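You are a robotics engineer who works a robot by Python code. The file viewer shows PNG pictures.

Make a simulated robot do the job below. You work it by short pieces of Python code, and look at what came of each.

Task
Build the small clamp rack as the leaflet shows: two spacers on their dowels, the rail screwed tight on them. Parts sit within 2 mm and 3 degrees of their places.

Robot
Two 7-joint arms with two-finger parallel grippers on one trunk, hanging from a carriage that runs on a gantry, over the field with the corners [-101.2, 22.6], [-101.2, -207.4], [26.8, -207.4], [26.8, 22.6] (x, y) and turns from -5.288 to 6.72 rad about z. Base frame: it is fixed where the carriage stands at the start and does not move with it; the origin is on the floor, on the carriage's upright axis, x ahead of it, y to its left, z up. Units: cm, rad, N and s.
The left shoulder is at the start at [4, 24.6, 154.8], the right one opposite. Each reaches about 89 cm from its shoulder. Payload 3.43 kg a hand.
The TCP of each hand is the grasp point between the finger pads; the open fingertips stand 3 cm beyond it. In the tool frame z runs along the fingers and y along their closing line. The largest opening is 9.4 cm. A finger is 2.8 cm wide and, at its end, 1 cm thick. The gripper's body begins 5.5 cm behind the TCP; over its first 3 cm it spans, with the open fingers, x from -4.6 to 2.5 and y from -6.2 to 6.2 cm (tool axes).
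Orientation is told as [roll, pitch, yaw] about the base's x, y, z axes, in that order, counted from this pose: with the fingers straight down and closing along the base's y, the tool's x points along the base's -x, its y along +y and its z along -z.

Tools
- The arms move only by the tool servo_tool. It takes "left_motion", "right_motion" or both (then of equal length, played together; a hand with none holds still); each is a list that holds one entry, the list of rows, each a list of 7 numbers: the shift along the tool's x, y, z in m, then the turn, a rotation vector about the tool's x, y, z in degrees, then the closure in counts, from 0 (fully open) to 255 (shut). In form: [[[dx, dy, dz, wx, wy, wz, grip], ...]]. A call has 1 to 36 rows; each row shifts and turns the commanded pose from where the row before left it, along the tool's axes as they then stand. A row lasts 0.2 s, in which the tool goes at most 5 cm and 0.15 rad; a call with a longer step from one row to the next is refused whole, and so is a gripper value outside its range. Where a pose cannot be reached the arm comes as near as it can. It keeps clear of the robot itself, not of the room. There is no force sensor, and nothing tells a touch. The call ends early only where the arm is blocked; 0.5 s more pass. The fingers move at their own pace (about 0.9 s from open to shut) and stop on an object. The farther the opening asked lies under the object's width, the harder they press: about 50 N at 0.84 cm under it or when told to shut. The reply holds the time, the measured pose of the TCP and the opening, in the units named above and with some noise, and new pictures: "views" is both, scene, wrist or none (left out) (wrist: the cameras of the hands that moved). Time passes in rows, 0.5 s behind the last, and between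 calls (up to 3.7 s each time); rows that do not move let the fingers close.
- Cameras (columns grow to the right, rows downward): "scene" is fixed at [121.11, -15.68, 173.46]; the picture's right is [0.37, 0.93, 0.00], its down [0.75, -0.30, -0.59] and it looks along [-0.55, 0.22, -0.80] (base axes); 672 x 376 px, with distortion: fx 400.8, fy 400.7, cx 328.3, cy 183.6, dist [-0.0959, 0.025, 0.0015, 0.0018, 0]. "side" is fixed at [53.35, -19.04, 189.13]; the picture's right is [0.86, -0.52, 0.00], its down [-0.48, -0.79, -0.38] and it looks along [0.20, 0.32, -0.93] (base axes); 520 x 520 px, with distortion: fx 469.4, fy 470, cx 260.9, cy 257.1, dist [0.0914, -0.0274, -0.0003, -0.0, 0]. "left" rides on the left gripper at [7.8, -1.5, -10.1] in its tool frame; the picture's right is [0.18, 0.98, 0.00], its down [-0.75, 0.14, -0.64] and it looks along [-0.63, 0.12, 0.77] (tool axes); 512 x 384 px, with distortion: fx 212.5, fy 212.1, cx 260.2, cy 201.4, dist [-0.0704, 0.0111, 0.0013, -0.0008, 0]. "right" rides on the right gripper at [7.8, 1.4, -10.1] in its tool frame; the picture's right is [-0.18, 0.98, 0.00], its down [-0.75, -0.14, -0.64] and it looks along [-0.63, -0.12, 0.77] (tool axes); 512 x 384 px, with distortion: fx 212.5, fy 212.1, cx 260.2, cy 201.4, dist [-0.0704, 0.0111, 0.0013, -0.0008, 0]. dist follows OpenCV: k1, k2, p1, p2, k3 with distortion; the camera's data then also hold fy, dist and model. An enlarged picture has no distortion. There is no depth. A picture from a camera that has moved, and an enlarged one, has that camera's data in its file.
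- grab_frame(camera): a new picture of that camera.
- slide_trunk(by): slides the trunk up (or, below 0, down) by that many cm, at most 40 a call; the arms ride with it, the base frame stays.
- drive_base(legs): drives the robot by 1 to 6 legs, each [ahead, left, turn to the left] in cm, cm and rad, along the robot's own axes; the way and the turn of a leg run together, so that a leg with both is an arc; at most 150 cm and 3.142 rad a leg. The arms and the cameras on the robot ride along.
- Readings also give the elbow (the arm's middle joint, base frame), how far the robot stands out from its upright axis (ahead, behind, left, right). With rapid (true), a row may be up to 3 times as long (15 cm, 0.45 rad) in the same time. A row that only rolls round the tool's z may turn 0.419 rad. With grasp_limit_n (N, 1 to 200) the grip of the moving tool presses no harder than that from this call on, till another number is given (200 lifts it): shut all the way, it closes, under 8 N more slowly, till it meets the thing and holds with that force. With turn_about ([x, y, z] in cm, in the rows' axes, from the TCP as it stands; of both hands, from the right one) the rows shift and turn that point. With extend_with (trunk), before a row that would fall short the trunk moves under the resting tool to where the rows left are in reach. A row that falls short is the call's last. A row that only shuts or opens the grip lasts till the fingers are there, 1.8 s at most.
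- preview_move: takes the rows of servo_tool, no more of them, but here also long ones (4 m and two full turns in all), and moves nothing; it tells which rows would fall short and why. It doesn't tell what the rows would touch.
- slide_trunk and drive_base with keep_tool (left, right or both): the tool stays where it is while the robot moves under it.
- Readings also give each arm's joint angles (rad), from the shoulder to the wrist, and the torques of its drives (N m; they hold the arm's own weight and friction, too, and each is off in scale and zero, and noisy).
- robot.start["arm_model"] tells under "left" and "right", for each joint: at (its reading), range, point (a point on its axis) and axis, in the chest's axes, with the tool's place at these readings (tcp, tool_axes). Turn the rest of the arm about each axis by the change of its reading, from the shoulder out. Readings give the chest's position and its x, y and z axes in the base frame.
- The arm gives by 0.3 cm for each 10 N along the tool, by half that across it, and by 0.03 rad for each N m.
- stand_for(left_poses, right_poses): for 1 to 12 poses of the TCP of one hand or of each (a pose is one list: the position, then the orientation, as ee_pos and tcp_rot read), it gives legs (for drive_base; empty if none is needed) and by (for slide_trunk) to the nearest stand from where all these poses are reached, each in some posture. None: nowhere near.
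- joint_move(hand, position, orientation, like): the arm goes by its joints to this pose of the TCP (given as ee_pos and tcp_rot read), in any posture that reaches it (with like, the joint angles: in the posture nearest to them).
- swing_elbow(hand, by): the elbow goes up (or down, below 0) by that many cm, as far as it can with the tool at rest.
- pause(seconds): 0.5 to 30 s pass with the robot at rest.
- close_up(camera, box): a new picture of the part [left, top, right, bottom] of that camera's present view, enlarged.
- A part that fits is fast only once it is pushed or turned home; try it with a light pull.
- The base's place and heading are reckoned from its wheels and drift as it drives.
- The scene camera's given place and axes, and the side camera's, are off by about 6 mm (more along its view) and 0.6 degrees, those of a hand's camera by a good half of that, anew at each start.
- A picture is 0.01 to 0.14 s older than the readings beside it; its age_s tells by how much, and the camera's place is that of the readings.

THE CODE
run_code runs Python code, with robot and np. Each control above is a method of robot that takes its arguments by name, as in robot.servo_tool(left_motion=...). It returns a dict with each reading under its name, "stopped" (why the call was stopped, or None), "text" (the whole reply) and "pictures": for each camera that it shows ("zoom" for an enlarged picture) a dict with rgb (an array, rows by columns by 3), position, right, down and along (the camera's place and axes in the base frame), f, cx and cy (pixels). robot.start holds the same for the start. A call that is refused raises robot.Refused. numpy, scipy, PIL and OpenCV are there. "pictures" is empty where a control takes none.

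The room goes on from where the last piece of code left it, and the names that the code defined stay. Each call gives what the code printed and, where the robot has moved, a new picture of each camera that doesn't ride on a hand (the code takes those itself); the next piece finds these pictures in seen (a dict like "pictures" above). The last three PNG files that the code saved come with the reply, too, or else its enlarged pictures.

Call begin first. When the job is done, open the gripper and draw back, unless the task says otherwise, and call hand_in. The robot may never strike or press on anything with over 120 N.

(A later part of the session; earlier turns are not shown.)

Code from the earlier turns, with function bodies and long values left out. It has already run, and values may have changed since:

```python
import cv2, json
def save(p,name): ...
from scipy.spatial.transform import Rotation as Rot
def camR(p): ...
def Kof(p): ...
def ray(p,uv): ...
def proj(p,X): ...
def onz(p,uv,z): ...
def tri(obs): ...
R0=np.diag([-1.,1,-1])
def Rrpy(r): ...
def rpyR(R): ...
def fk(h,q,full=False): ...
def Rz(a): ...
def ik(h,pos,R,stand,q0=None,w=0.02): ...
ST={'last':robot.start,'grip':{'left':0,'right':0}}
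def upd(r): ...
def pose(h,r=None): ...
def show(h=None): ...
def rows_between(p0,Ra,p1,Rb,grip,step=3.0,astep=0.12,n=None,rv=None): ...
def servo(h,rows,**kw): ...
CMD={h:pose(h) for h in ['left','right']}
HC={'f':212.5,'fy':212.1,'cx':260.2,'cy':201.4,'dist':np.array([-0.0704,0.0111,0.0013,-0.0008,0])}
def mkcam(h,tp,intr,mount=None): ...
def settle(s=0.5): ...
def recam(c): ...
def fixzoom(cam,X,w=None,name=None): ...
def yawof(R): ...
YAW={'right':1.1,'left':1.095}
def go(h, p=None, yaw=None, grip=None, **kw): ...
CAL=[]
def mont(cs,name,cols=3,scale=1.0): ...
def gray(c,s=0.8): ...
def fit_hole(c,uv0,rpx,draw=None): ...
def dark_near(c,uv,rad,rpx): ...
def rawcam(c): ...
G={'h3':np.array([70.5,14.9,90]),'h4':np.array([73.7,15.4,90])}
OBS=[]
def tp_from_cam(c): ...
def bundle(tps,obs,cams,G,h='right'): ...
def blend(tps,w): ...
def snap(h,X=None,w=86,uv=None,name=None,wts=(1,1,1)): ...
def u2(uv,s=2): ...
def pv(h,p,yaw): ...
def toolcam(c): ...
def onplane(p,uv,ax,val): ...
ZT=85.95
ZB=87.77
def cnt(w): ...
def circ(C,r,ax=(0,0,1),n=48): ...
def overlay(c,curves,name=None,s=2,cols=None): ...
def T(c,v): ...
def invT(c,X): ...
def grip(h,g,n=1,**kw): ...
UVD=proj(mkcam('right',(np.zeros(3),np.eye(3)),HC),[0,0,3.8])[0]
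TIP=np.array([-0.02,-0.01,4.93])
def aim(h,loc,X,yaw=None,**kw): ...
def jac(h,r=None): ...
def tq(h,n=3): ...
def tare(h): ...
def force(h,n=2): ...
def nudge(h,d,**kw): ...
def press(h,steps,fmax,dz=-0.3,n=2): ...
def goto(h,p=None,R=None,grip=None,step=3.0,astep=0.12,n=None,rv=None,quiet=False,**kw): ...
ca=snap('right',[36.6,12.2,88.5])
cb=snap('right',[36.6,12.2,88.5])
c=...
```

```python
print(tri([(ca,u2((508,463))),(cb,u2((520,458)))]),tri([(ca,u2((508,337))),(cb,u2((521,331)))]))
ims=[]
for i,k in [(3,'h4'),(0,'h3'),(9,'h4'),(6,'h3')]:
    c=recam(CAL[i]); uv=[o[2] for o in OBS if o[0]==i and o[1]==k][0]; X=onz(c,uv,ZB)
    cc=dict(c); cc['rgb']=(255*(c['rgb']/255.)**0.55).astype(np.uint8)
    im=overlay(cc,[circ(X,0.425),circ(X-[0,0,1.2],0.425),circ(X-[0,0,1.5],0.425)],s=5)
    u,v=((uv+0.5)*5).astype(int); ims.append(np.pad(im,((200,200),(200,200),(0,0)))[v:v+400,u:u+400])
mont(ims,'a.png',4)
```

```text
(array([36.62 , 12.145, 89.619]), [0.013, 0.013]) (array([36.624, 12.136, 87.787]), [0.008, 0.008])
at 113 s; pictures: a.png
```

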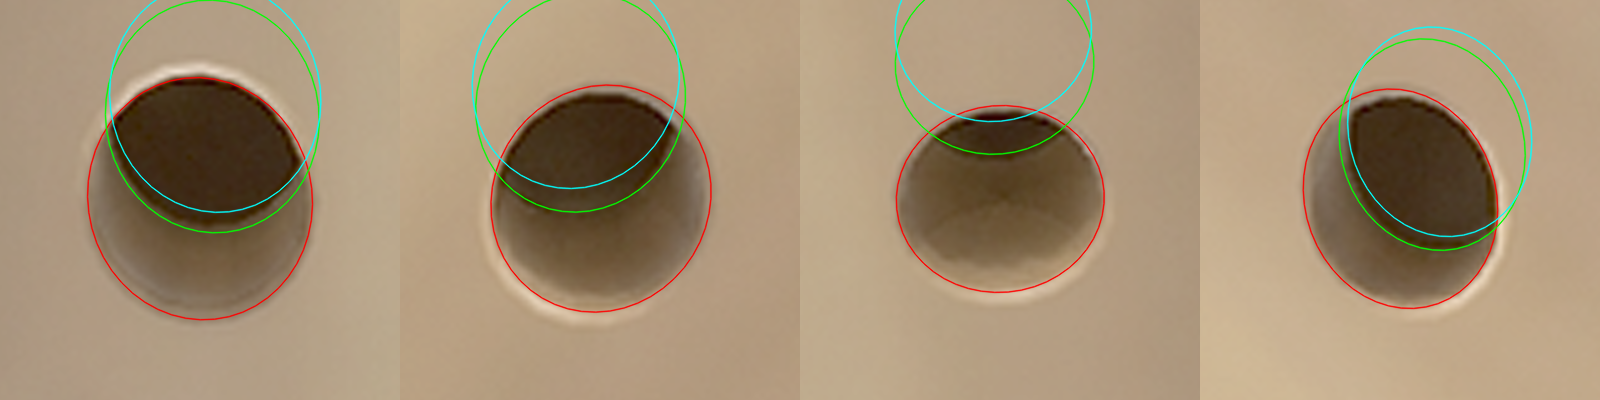

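```python
G['h1']=np.array([36.62,12.14,ZB])
def woodmask(c):
    a=cv2.GaussianBlur(c['rgb'],(0,0),0.8).astype(float); return ((a[...,0]-a[...,2])/(a[...,0]+a[...,2]+1)>0.07)
def sil(c,pts,s=4):
    uv=(proj(c,pts)+0.5)*s-0.5; m=np.zeros((c['rgb'].shape[0]*s,c['rgb'].shape[1]*s),np.uint8)
    cv2.fillConvexPoly(m,cv2.convexHull(np.round(uv).astype(np.int32)),255); return cv2.resize(m,c['rgb'].shape[1::-1],interpolation=cv2.INTER_AREA)/255.
def dowel_pts(xy,z0): return np.vstack([circ([*xy,z0+dz],r) for dz,r in [(0,.27),(.2,.39),(2.8,.39),(3,.27)]])
def find_dowel(c,xy,z0=ZT):
    m=woodmask(c).astype(np.uint8); n,lab=cv2.connectedComponents(m); xy=np.array(xy[:2],float)
    s0=sil(c,dowel_pts(xy,z0))>0.5; k=np.bincount(lab[s0&(m>0)]).argmax(); mm=lab==k
    cm_=np.array(np.nonzero(mm)).mean(1)[::-1]
    for it in range(3):
        s=sil(c,dowel_pts(xy,z0)); yy,xx=np.mgrid[:s.shape[0],:s.shape[1]]; cs=np.array([(s*xx).sum(),(s*yy).sum()])/s.sum()
        xy=xy+(onz(c,cm_,z0+1.5)-onz(c,cs,z0+1.5))[:2]
    return xy,mm.sum()/s.sum()
def hover_dowel(k,yaw):
    X=G[k]; go('right',[CMD['right'][0][0],CMD['right'][0][1],96.5],quiet=True)
    go('right',[X[0],X[1],96.5],yaw,grip=cnt(2.0),quiet=True,astep=0.14)
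    go('right',[X[0],X[1],92.5],step=1.0,quiet=True); settle()
    c=snap('right',[X[0],X[1],88.3]); xy,q=find_dowel(c,X); d=xy-T(c,[0,0,4.5])[:2]; print('dowel',xy,q,'off',d)
    assert np.linalg.norm(d)<0.4 and 0.85<q<1.15
    nudge('right',[d[0],d[1],90.85-92.5],step=0.6,quiet=True); settle()
    c=snap('right',[X[0],X[1],87.6]); xy,q=find_dowel(c,xy); d=xy-T(c,[0,0,2.5])[:2]; print('dowel',xy,q,'off',d,'tcp',c['tp'][0])
    overlay(c,[circ([*xy,88.95],0.27),circ([*xy,86.15],0.39),T(c,[[0,0,1],[0,0,6.5]])],'a.png'); return c,xy,d
c,xy,d=hover_dowel('d1',0.11)
```

```text
dowel [82.302 17.226] 1.0728079247398916 off [ 0.04  -0.119]
dowel [82.321 17.248] 1.0701782272001454 off [-0.03   0.039] tcp [82.349 17.209 90.914]
at 122 s; pictures: scene, side, a.png
```

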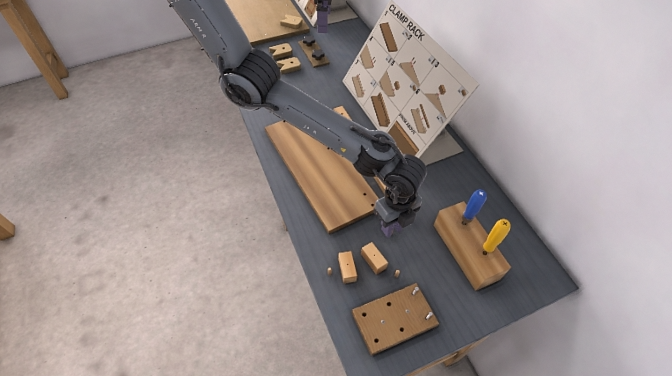

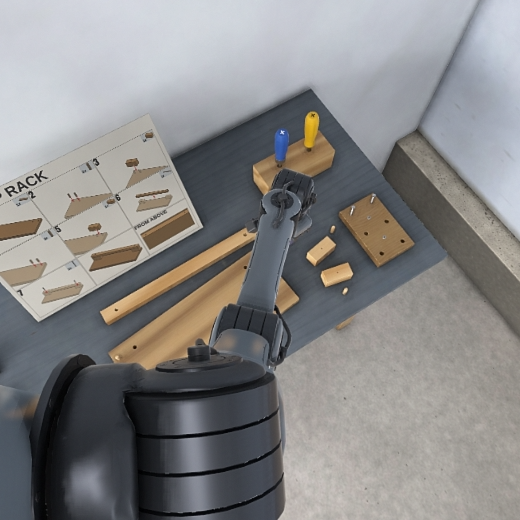

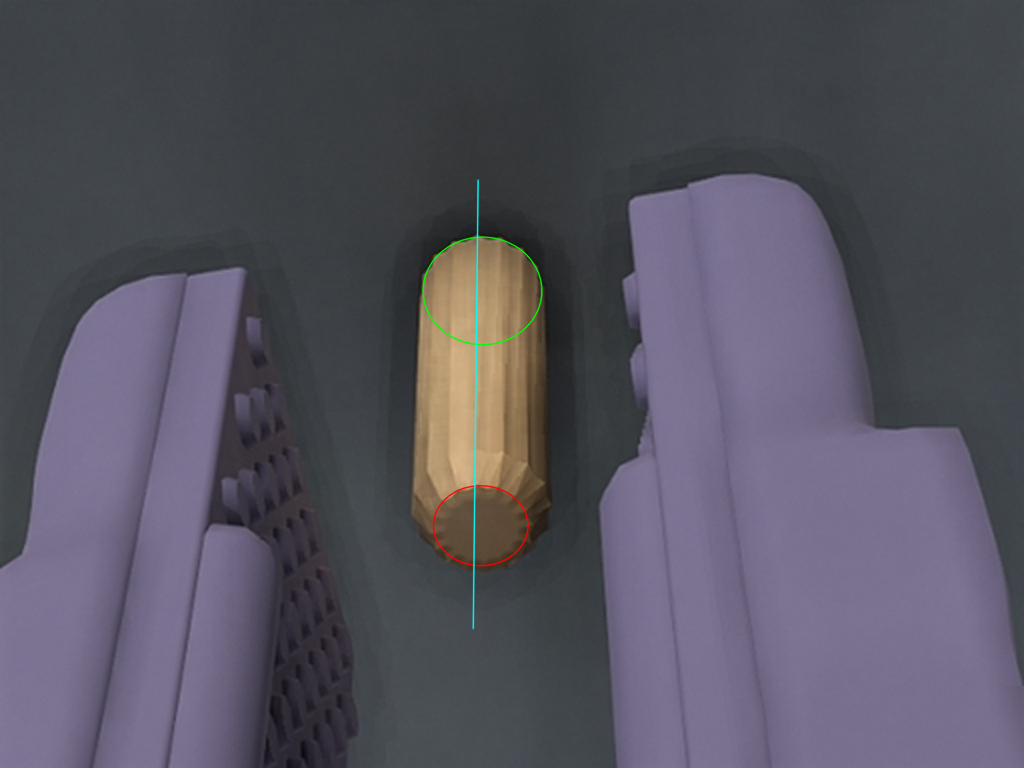

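```python
def take_dowel(c,xy):
    global TIP
    TIP=invT(c,[*xy,ZT]); TIP[1]=-0.01
    grip('right',255,2,grasp_limit_n=6); settle(0.6); grip('right',255,2,grasp_limit_n=200)
    nudge('right',[0,0,5.8],step=1.2,quiet=True); settle()
    c2=snap('right',uv=UVD); print('TIP',TIP)
    overlay(c2,[circ(T(c2,TIP-[0,0,0.2]),0.4),T(c2,[[0,0,1],[0,0,6.5]])],'a.png')
def line_up(k,yaw):
    aim('right',TIP,[*G[k][:2],ZB+4.0],yaw,quiet=True,astep=0.14)
    aim('right',TIP,[*G[k][:2],ZB+1.8],step=0.7,quiet=True); settle()
    c=snap('right',uv=UVD+[0,-12]); uv=dark_near(c,proj(c,G[k])[0],25,28)
    ctr,ax,sd_,n=fit_hole(c,proj(c,G[k])[0],28); Xh=onz(c,ctr,ZB); d=Xh-T(c,TIP); print('hole',Xh,ax,n,'d',d)
    overlay(c,[circ(Xh,0.425),circ(T(c,TIP-[0,0,0.2]),0.4),circ([*T(c,TIP)[:2],ZB],0.4)],'b.png')
    assert np.linalg.norm(d[:2])<0.35
    nudge('right',[d[0]*0.8,d[1]*0.8,-1.35],step=0.4,quiet=True); tare('right')
    c=snap('right',uv=UVD+[0,-12]); print(T(c,TIP))
    overlay(c,[circ(T(c,TIP-[0,0,0.2]),0.4),circ([*T(c,TIP)[:2],ZB],0.425)],'c.png'); return c
take_dowel(c,xy)
G['h2']=G['h2']+[0.03,-0.07,0]
c=line_up('h2',0.11)
```

```text
right w 0.62
right w 0.62
TIP [ 0.028 -0.01   4.964]
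hole [40.566 12.567 87.77 ] (60.22469711303711, 68.28805541992188) 44 d [ 0.177 -0.077 -1.898]
[40.542 12.503 88.262]
at 136 s; pictures: scene, side, a.png, b.png, c.png
```

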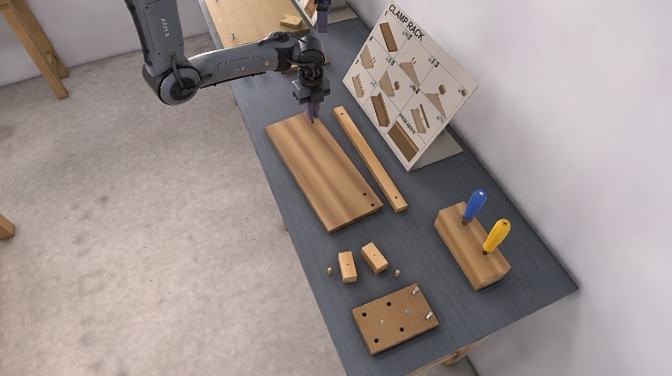

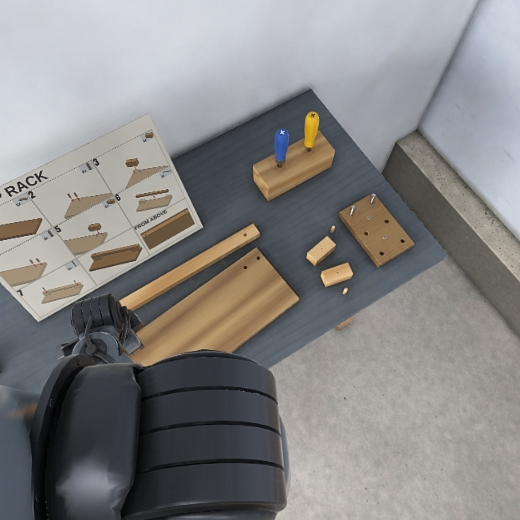

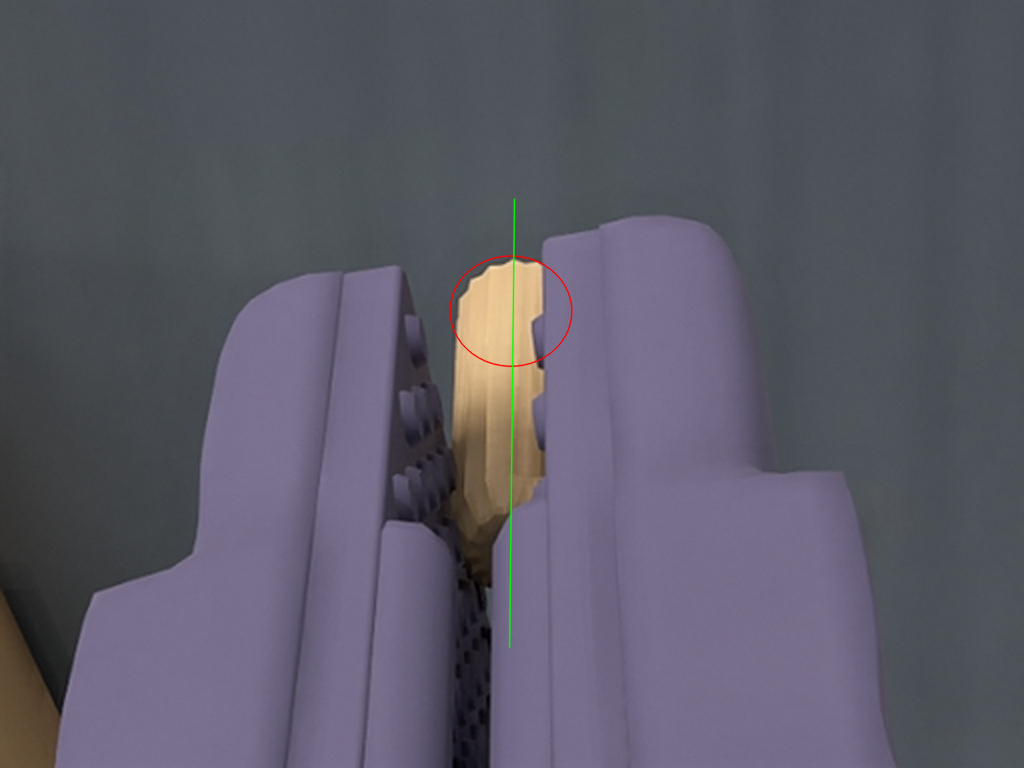

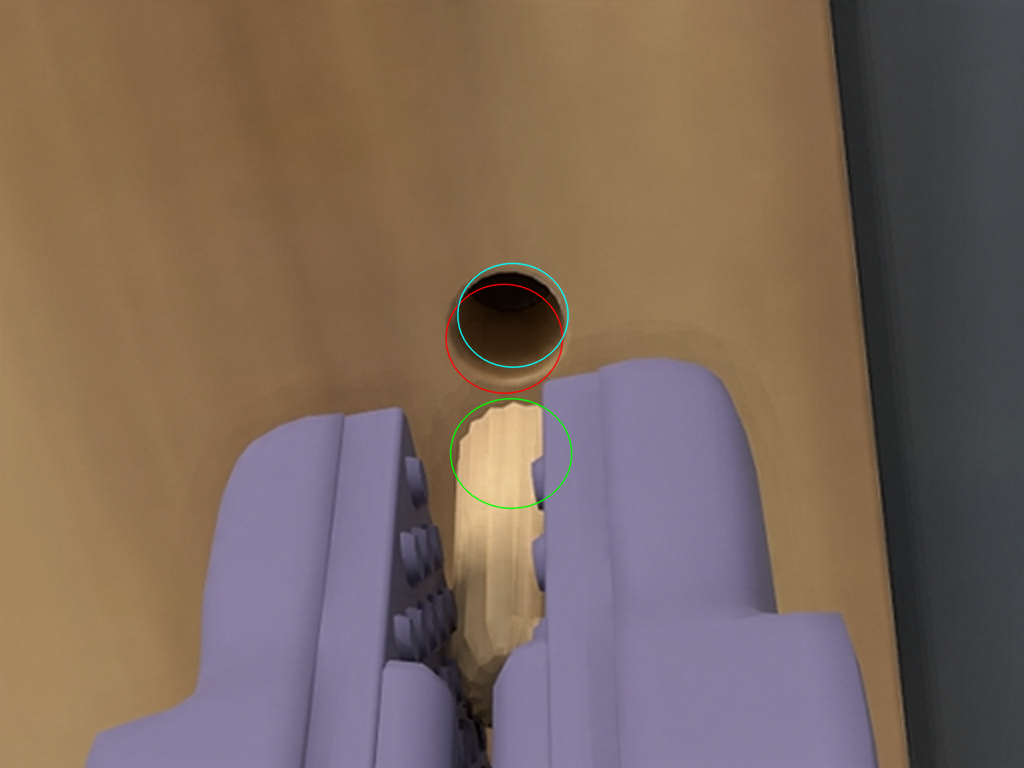

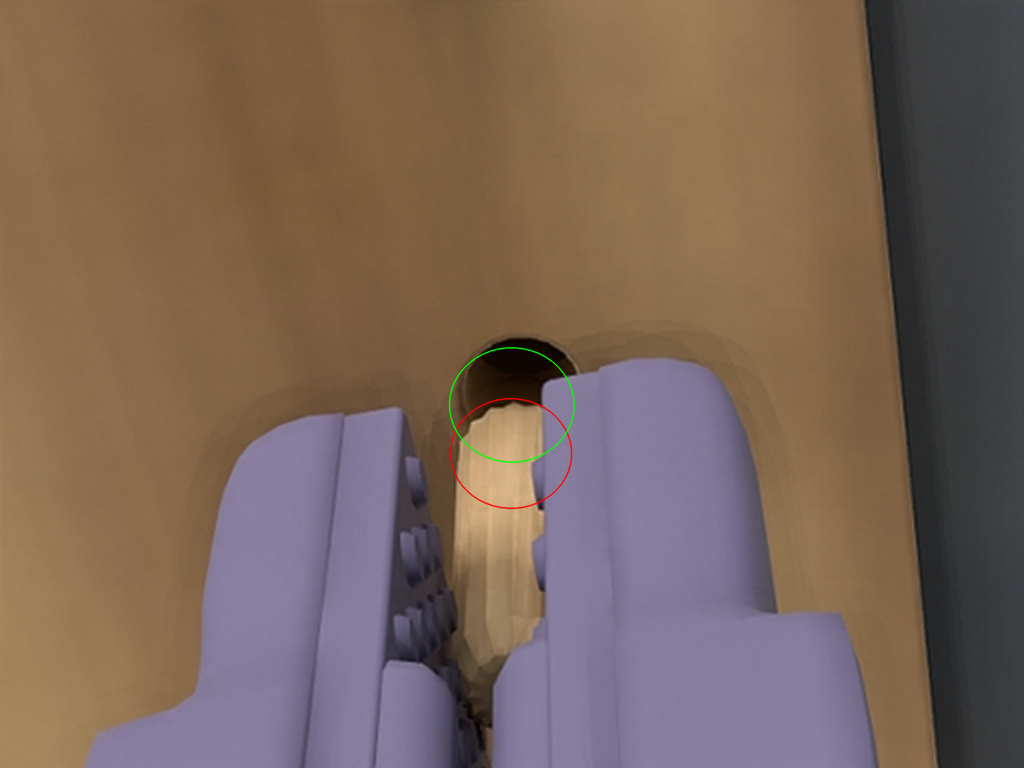

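```python
TIP=TIP+[-0.03,0.025,0]
Xh=onz(c,u2((521,395)),ZB); d=Xh-T(c,TIP); print(Xh,d)
nudge('right',[d[0],d[1],-0.2],n=2,quiet=True); tare('right')
c=snap('right',uv=UVD+[0,-12]); print(T(c,TIP))
overlay(c,[circ(T(c,TIP-[0,0,0.2]),0.4),circ([*T(c,TIP)[:2],ZB],0.425)],'a.png')
press('right',4,10)
c=snap('right',uv=UVD+[0,-12]); print(T(c,TIP))
overlay(c,[circ(T(c,TIP-[0,0,0.2]),0.4),circ([*T(c,TIP)[:2],ZB],0.425)],'b.png')
```

```text
[40.47  12.575 87.77 ] [-0.099  0.043 -0.492]
[40.487 12.613 88.168]
cmd z 92.68 meas [40.54 12.57 92.73] lag 0.05 F [ 0.01  0.02 -0.18  0.04  0.22 -0.02] w 0.62
cmd z 92.38 meas [40.44 12.59 92.56] lag 0.18 F [ 0.38 -0.24 -0.27 -0.01  0.1   0.02] w 0.62
cmd z 92.08 meas [40.19 12.55 92.16] lag 0.08 F [-0.36 -0.82  0.65  0.13  0.26  0.01] w 0.62
cmd z 91.78 meas [40.41 12.53 92.04] lag 0.26 F [ 0.84 -0.97  2.54  0.06  0.59 -0.  ] w 0.62
[40.451 12.572 86.976]
at 145 s; pictures: scene, side, a.png, b.png
```

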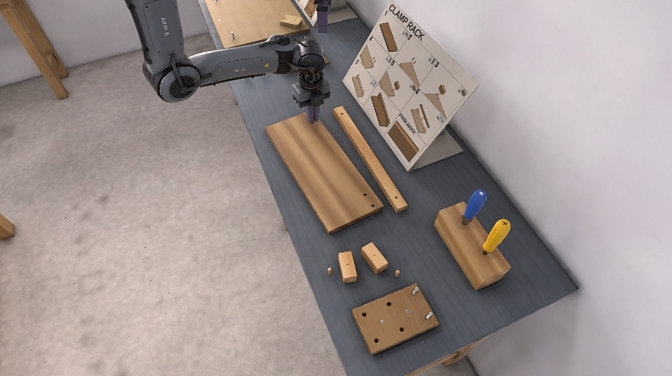

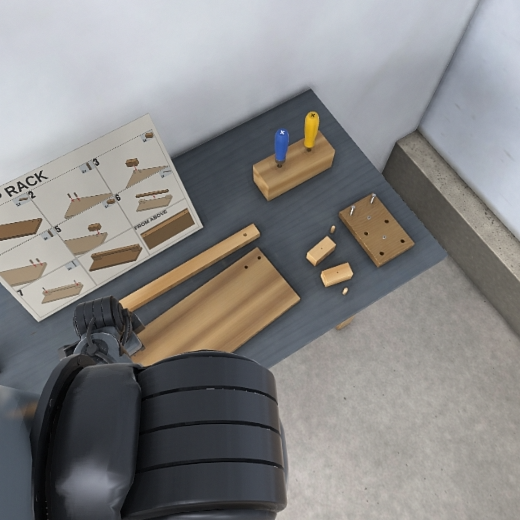

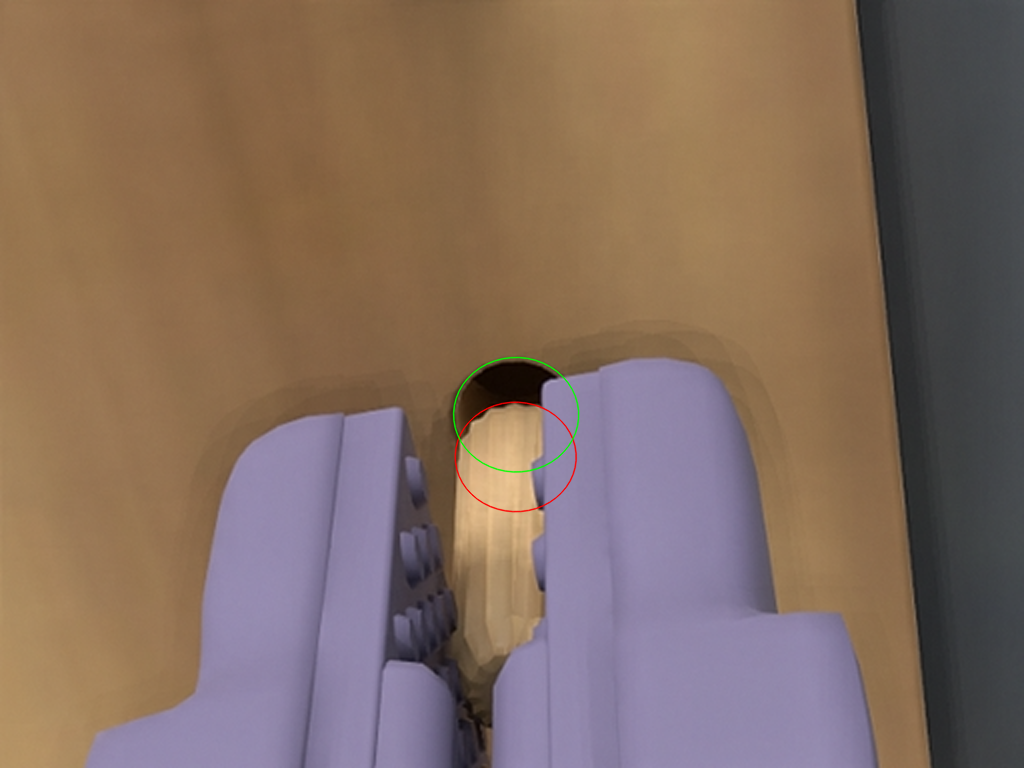

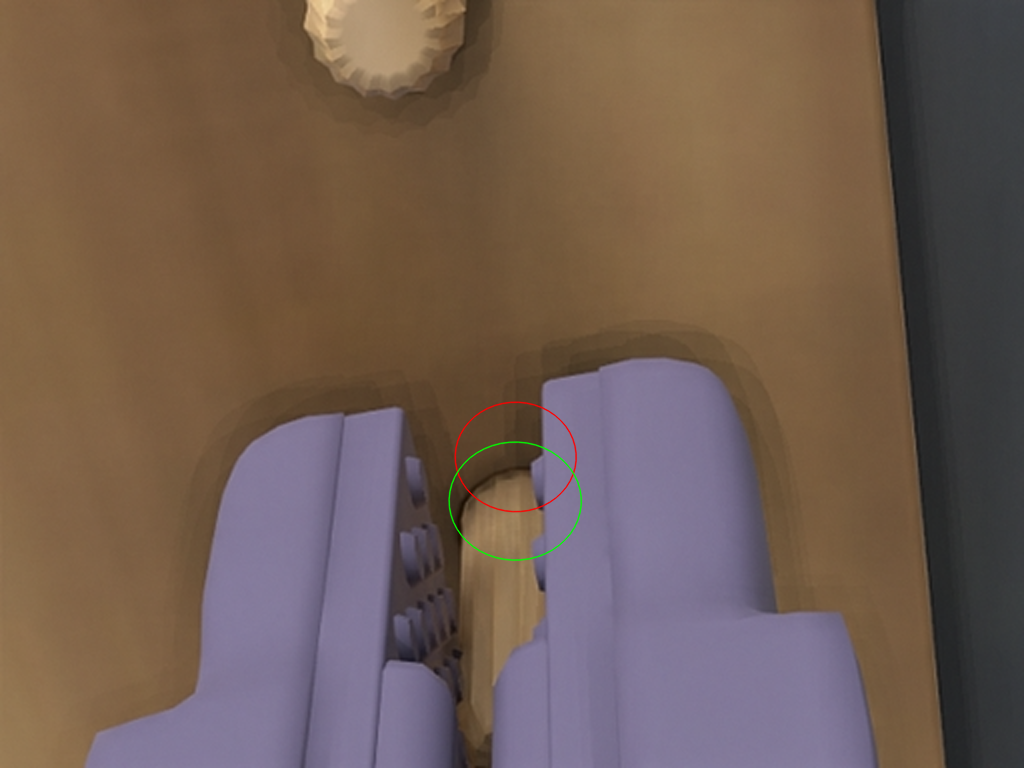

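```python
press('right',5,23,dz=-0.25)
c=snap('right',uv=UVD+[0,-12]); print(T(c,TIP))
overlay(c,[circ(T(c,TIP-[0,0,0.2]),0.4),circ([*T(c,TIP)[:2],ZB],0.425)],'a.png')
def release_dowel():
    z=pose('right')[0][2]; nudge('right',[0,0,z-CMD['right'][0][2]-0.05],n=3,quiet=True); grip('right',cnt(2.2),2)
    go('right',[*CMD['right'][0][:2],94.5],step=0.8,quiet=True)
release_dowel()
go('right',[38.5,12.4,95],yaw=1.68,grip=cnt(6),astep=0.14); settle()
ca=snap('right',[38.5,12.4,88.5])
overlay(ca,[circ([*G['h1'][:2],ZB],0.425),circ([*G['h1'][:2],ZB+1.8],0.27),circ([*G['h2'][:2],ZB],0.425),circ([*G['h2'][:2],ZB+1.8],0.27)],'b.png')
```

```text
cmd z 91.53 meas [40.55 12.63 91.86] lag 0.33 F [ 0.67 -3.07  5.68  0.04  0.51  0.01] w 0.62
cmd z 91.28 meas [40.49 12.48 91.31] lag 0.03 F [ 1.87 -0.76  1.76 -0.03  0.69  0.05] w 0.62
cmd z 91.03 meas [40.43 12.63 91.19] lag 0.16 F [ 1.82 -1.49  0.61  0.05  0.4  -0.03] w 0.62
cmd z 90.78 meas [40.44 12.63 91.02] lag 0.24 F [ 1.84 -2.48  4.67  0.06  0.33  0.01] w 0.62
cmd z 90.53 meas [40.6  12.54 90.85] lag 0.32 F [ 2.16 -1.98  5.49  0.08  0.32  0.03] w 0.62
[40.495 12.585 85.803]
right w 2.21
right at [38.49 12.51 95.17] err [-0.01  0.11  0.17] rot err [ 0.003 -0.002  0.002] w 6.02
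at 160 s; pictures: scene, side, a.png, b.png
```

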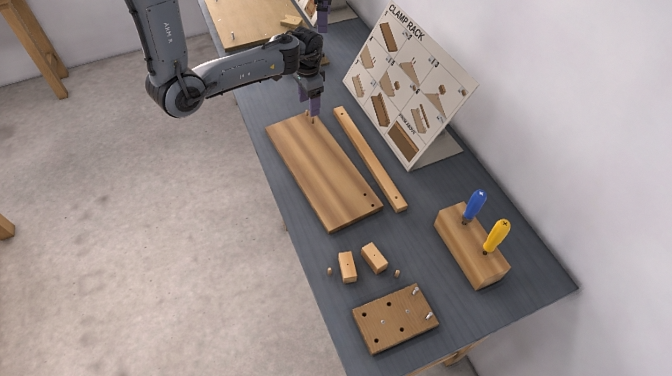

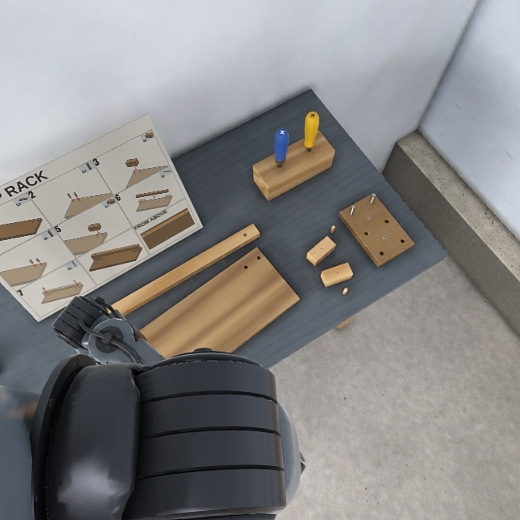

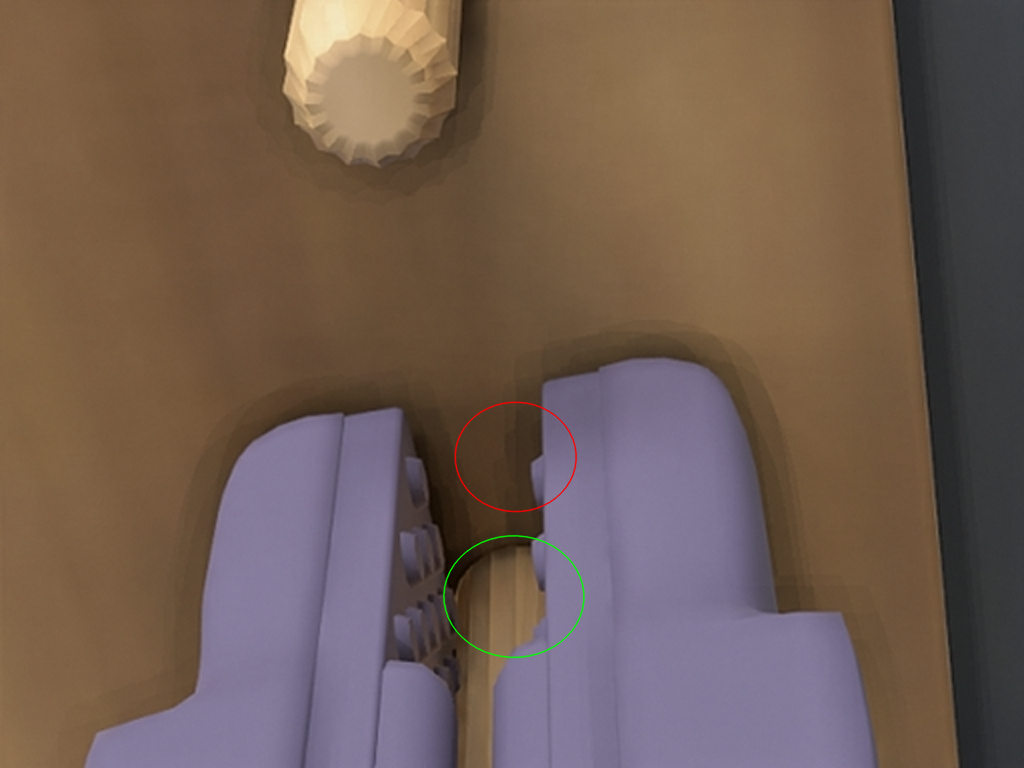

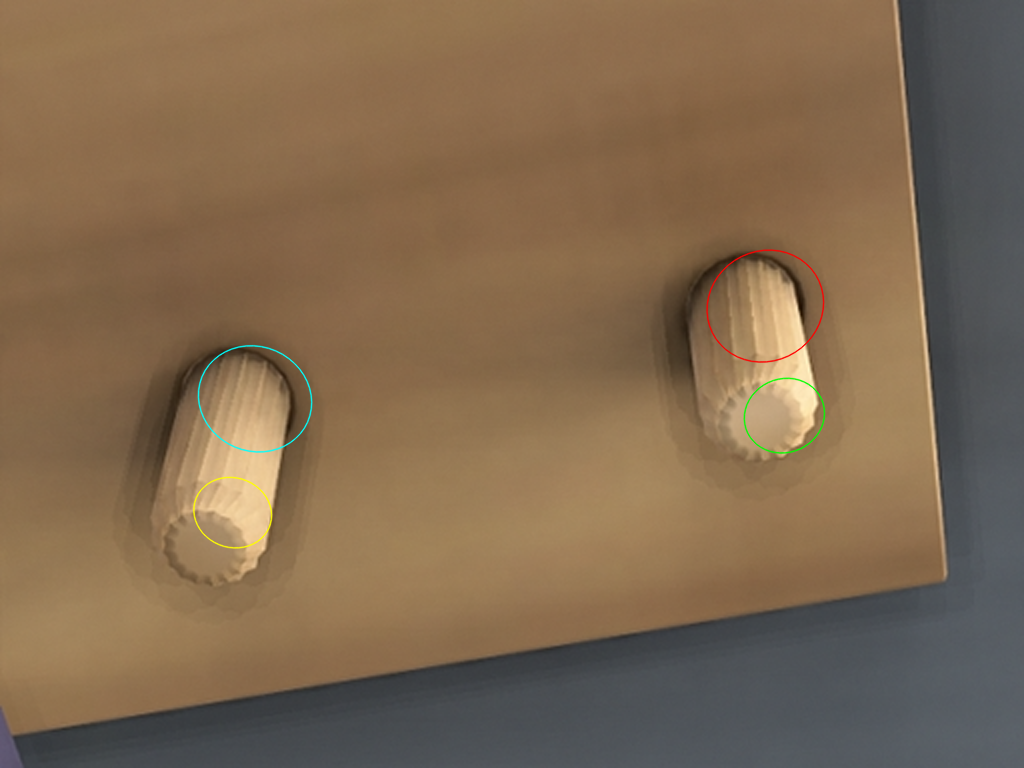

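```python
G['h1']=onz(ca,u2((746,309)),ZB); G['h2']=onz(ca,u2((235,402)),ZB); print(G['h1'],G['h2'],np.linalg.norm(G['h1']-G['h2']))
def height(c,base,uv):
    o,v=ray(c,uv); t=np.dot(base[:2]-o[:2],v[:2])/np.dot(v[:2],v[:2]); return (o+t*v)
print(height(ca,G['h1'],u2((764,421))),height(ca,G['h2'],u2((206,547))))
grip('right',255,2,grasp_limit_n=50)
go('right',[*G['h2'][:2],94.5],yaw=0.11,astep=0.14); go('right',[*G['h2'][:2],93.4],step=0.5); tare('right')
press('right',9,36,dz=-0.3,n=1)
z=fixzoom('scene',[38.6,12.2,91],name='a.png')
```

```text
[36.757 12.149 87.77 ] [40.599 12.59  87.77 ] 3.866892562548093
[36.757 12.149 89.612] [40.589 12.594 90.018]
right w 0.01
right at [40.49 12.67 94.75] err [-0.109  0.08   0.25 ] rot err [ 0.     0.    -0.001] w 0.01
right at [40.64 12.62 93.65] err [0.041 0.03  0.25 ] rot err [ 0.     0.    -0.003] w 0.01
cmd z 93.10 meas [40.53 12.64 93.28] lag 0.18 F [-0.01  0.73 -0.51 -0.16 -0.12  0.01] w 0.01
cmd z 92.80 meas [40.47 12.65 93.  ] lag 0.20 F [ 0.09  1.18  1.35 -0.16 -0.06 -0.03] w 0.01
cmd z 92.50 meas [40.38 12.85 92.98] lag 0.48 F [-0.03 -1.01  8.97 -0.27 -0.35  0.01] w 0.01
cmd z 92.20 meas [40.49 12.83 92.83] lag 0.63 F [ 0.39 -0.79 13.91 -0.1   0.2   0.02] w 0.01
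cmd z 91.90 meas [40.52 12.82 92.66] lag 0.76 F [ 0.94 -0.95 18.48 -0.15 -0.07  0.01] w 0.01
cmd z 91.60 meas [40.5  12.74 92.46] lag 0.86 F [ 1.23 -2.56 22.06 -0.16  0.37 -0.  ] w 0.01
cmd z 91.30 meas [40.48 12.77 92.45] lag 1.15 F [-0.46 -4.87 31.   -0.16 -0.23  0.01] w 0.01
cmd z 91.00 meas [40.46 12.78 92.45] lag 1.45 F [-0.22 -5.39 35.69 -0.32  0.24  0.03] w 0.01
at 175 s; pictures: scene, side, a.png
```

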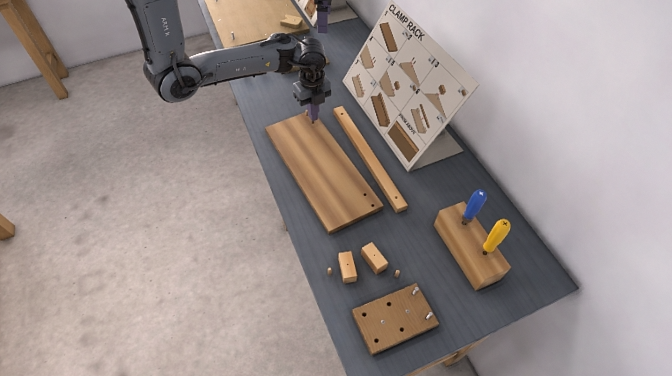

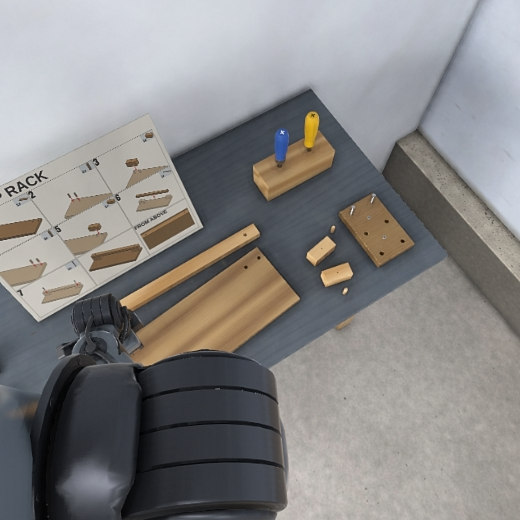

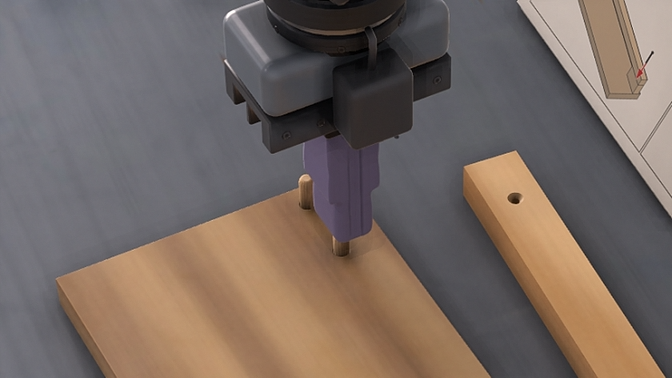

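```python
go('right',[*G['h2'][:2],93.6],step=0.6); go('right',[*G['h1'][:2],93.4],step=1.5); go('right',[*G['h1'][:2],92.7],step=0.4); tare('right')
press('right',8,34,dz=-0.3,n=1)
go('right',[*G['h1'][:2],94.5],step=0.6)
def sync(h,n=4,d=0.25):
    # re-anchor my copy of the commanded pose from several readings at slightly different poses
    es=[];rs=[]
    for i in range(n):
        goto(h,CMD[h][0]+[0,0,d*(1 if i%2==0 else -1)],n=1,quiet=True); p,R=pose(h); es.append(p-CMD[h][0]); rs.append(Rot.from_matrix(R@CMD[h][1].T).as_rotvec())
    e=np.mean(es,0); print('sync',e,np.std(es,0),np.mean(rs,0)); CMD[h]=(CMD[h][0]+e,CMD[h][1])
go('right',[38.6,12.4,95],yaw=1.68,grip=cnt(6),astep=0.14); sync('right'); settle()
ca=snap('right',[38.6,12.4,88.5])
overlay(ca,[circ([*G['h1'][:2],ZB],0.425),circ([*G['h1'][:2],ZB+1.8],0.27),circ([*G['h2'][:2],ZB],0.425),circ([*G['h2'][:2],ZB+1.8],0.27)],'b.png')
```

```text
right at [40.45 12.76 93.8 ] err [-0.149  0.17   0.2  ] rot err [ 0.    -0.001  0.   ] w 0.01
right at [36.73 12.16 93.61] err [-0.027  0.011  0.21 ] rot err [ 0.    -0.001  0.   ] w 0.01
right at [36.77 12.13 92.82] err [ 0.013 -0.019  0.12 ] rot err [ 0.    -0.001 -0.001] w 0.01
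cmd z 92.40 meas [36.56 12.22 92.66] lag 0.26 F [ 0.22  0.14 -0.1  -0.06 -0.02 -0.04] w 0.01
cmd z 92.10 meas [36.65 12.13 92.61] lag 0.51 F [ 0.57 -2.84 12.89 -0.66  0.29 -0.04] w 0.01
cmd z 91.80 meas [36.71 12.39 92.57] lag 0.77 F [ 2.18 -1.27 15.99 -0.09  0.5  -0.04] w 0.01
cmd z 91.50 meas [36.71 12.22 92.6 ] lag 1.10 F [ 3.23 -5.41 24.92  0.13  0.59 -0.05] w 0.01
cmd z 91.20 meas [36.67 12.52 92.53] lag 1.33 F [ 2.63 -1.07 28.12 -0.21  0.77 -0.02] w 0.01
right at [36.65 12.22 94.64] err [-0.107  0.071  0.14 ] rot err [ 0.001 -0.001 -0.001] w 0.01
right at [38.45 12.49 95.12] err [-0.15  0.09  0.12] rot err [ 0.001  0.001 -0.001] w 6.04
sync [-0.048  0.005  0.135] [0.042 0.046 0.059] [ 0.001  0.001 -0.004]
at 192 s; pictures: scene, side, b.png
```

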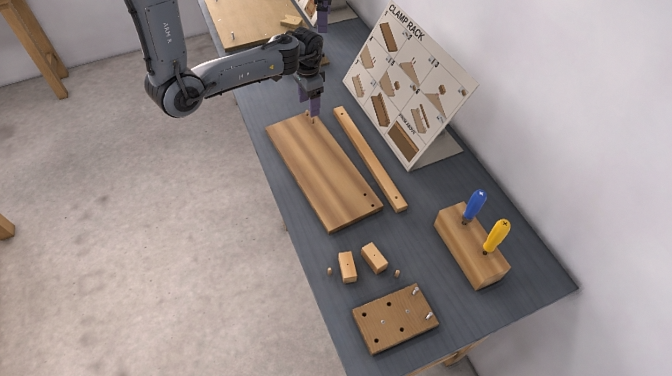

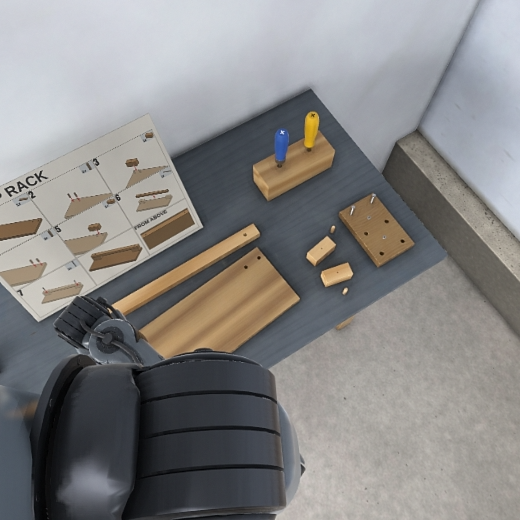

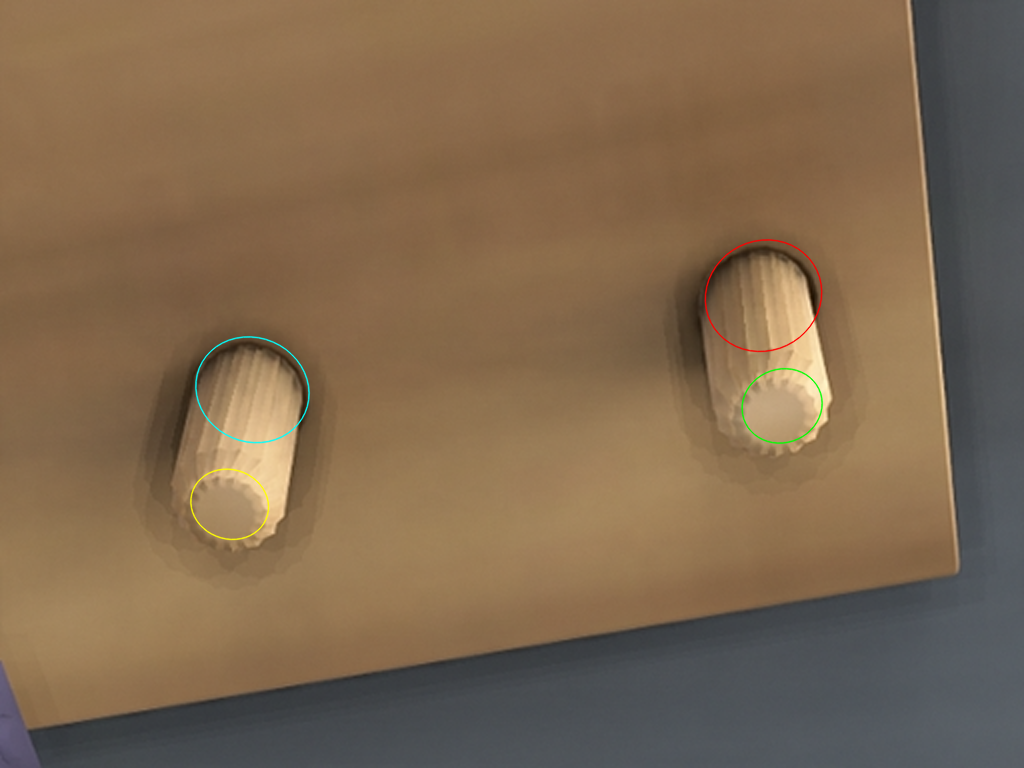

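```python
a1=onz(ca,u2((778,412)),ZB+1.82);a2=onz(ca,u2((227,511)),ZB+1.82); print(a1,a2,np.linalg.norm(a1-a2),np.arctan2(*(a2-a1)[[1,0]]))
G['h1'][:2]=a1[:2];G['h2'][:2]=a2[:2]
go('right',[38.6,12.4,97],quiet=True); go('right',[87.35,10.11,97],0.176,grip=cnt(4.3),quiet=True)
go('right',[87.35,10.11,93.2],step=1.0); settle()
cs=snap('right',[86.9,10.1,88],w=150)
def boxedges(C,yaw,Lx,Wy,Hz,R=None):
    R=Rz(yaw) if R is None else R
    k=[np.array(C)+R@[sx*Lx/2,sy*Wy/2,0] for sx,sy in [(-1,-1),(-1,1),(1,1),(1,-1)]]; b=[p-R@[0,0,Hz] for p in k]
    return [k+[k[0]],b+[b[0]]]+[[k[i],b[i]] for i in range(4)]
overlay(cs,boxedges([87.35,10.11,89.15],0.176,6.4,3.0,3.2)+[circ([87.35,10.11,89.15],0.16)],'a.png',cols=[(255,0,0)]*7)
```

```text
[36.783 12.183 89.59 ] [40.619 12.631 89.59 ] 3.8618326623026125 0.11634212108874752
right at [87.28 10.11 93.01] err [-0.07  0.   -0.19] rot err [0.001 0.001 0.001] w 4.3
at 199 s; pictures: scene, side, a.png
```

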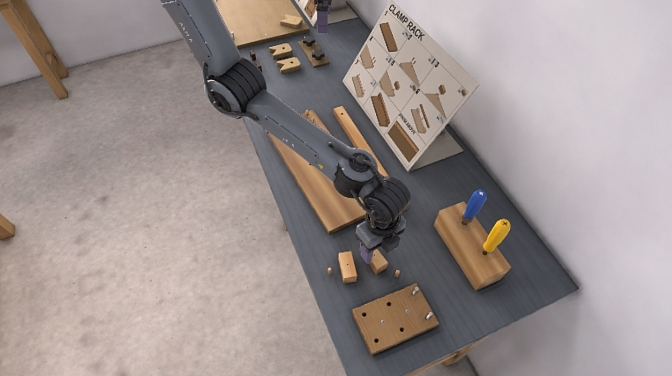

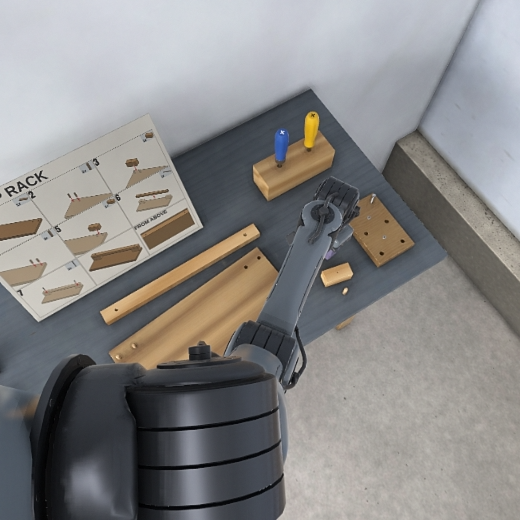

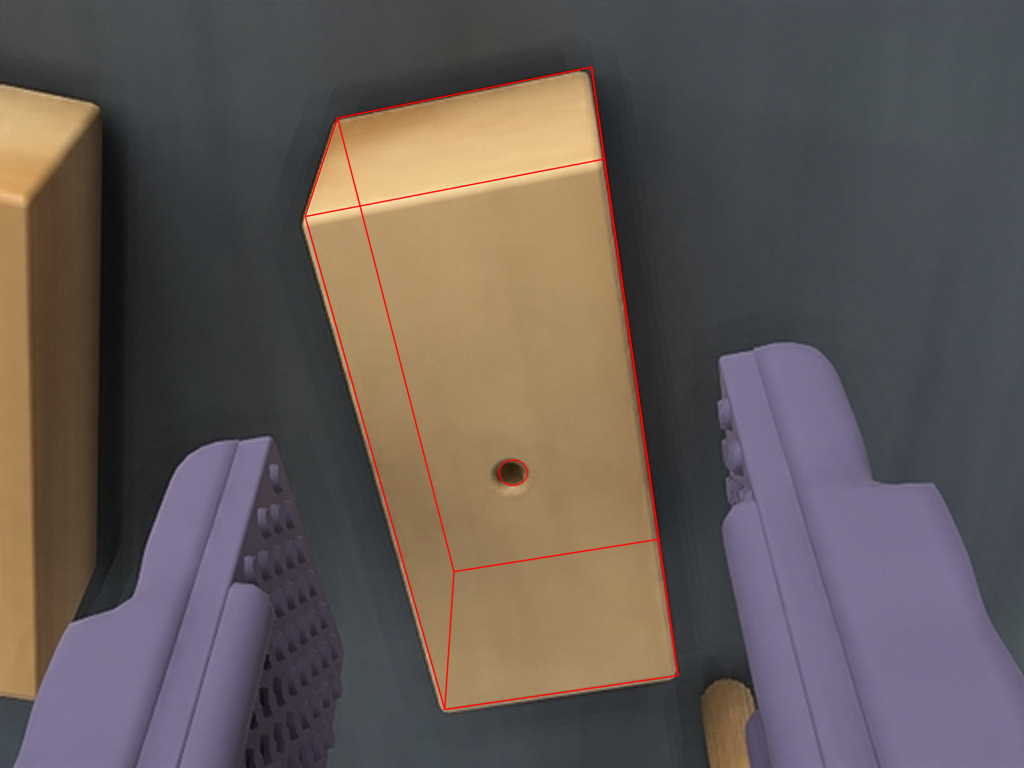

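```python
sync('right',4)
go('right',[87.38,10.09,90.1],step=0.7); settle()
grip('right',255,2,grasp_limit_n=8); grip('right',254,2,grasp_limit_n=50); settle()
UVS=proj(mkcam('right',(np.zeros(3),np.eye(3)),HC),[2.2,0,2.6])[0]
c0=snap('right',uv=UVS,w=150); print(c0['tp'][0])
nudge('right',[0,0,6],step=1.0); settle()
c1=snap('right',uv=UVS,w=150)
SP=invT(c0,[87.38,10.09,89.15]); print(SP)
overlay(c0,boxedges(T(c0,SP),0,6.4,3.0,3.2,R=c0['tp'][1]@R0)+[circ(T(c0,SP),0.22)],'a.png',cols=[(255,0,0)]*7)
overlay(c1,boxedges(T(c1,SP),0,6.4,3.0,3.2,R=c1['tp'][1]@R0)+[circ(T(c1,SP),0.22)],'b.png',cols=[(255,0,0)]*7)
```

```text
sync [-0.152  0.05   0.052] [0.05  0.025 0.06 ] [ 0.001  0.    -0.   ]
right at [87.39 10.09 90.13] err [0.01 0.   0.03] rot err [ 0.001 -0.001 -0.001] w 4.3
right w 2.92
right w 2.88
[87.339 10.082 90.079]
right at [87.41  9.97 96.09] err [ 0.03 -0.12 -0.01] rot err [ 0.001  0.001 -0.001] w 2.88
[-0.042  0.001  0.929]
at 209 s; pictures: scene, side, a.png, b.png
```

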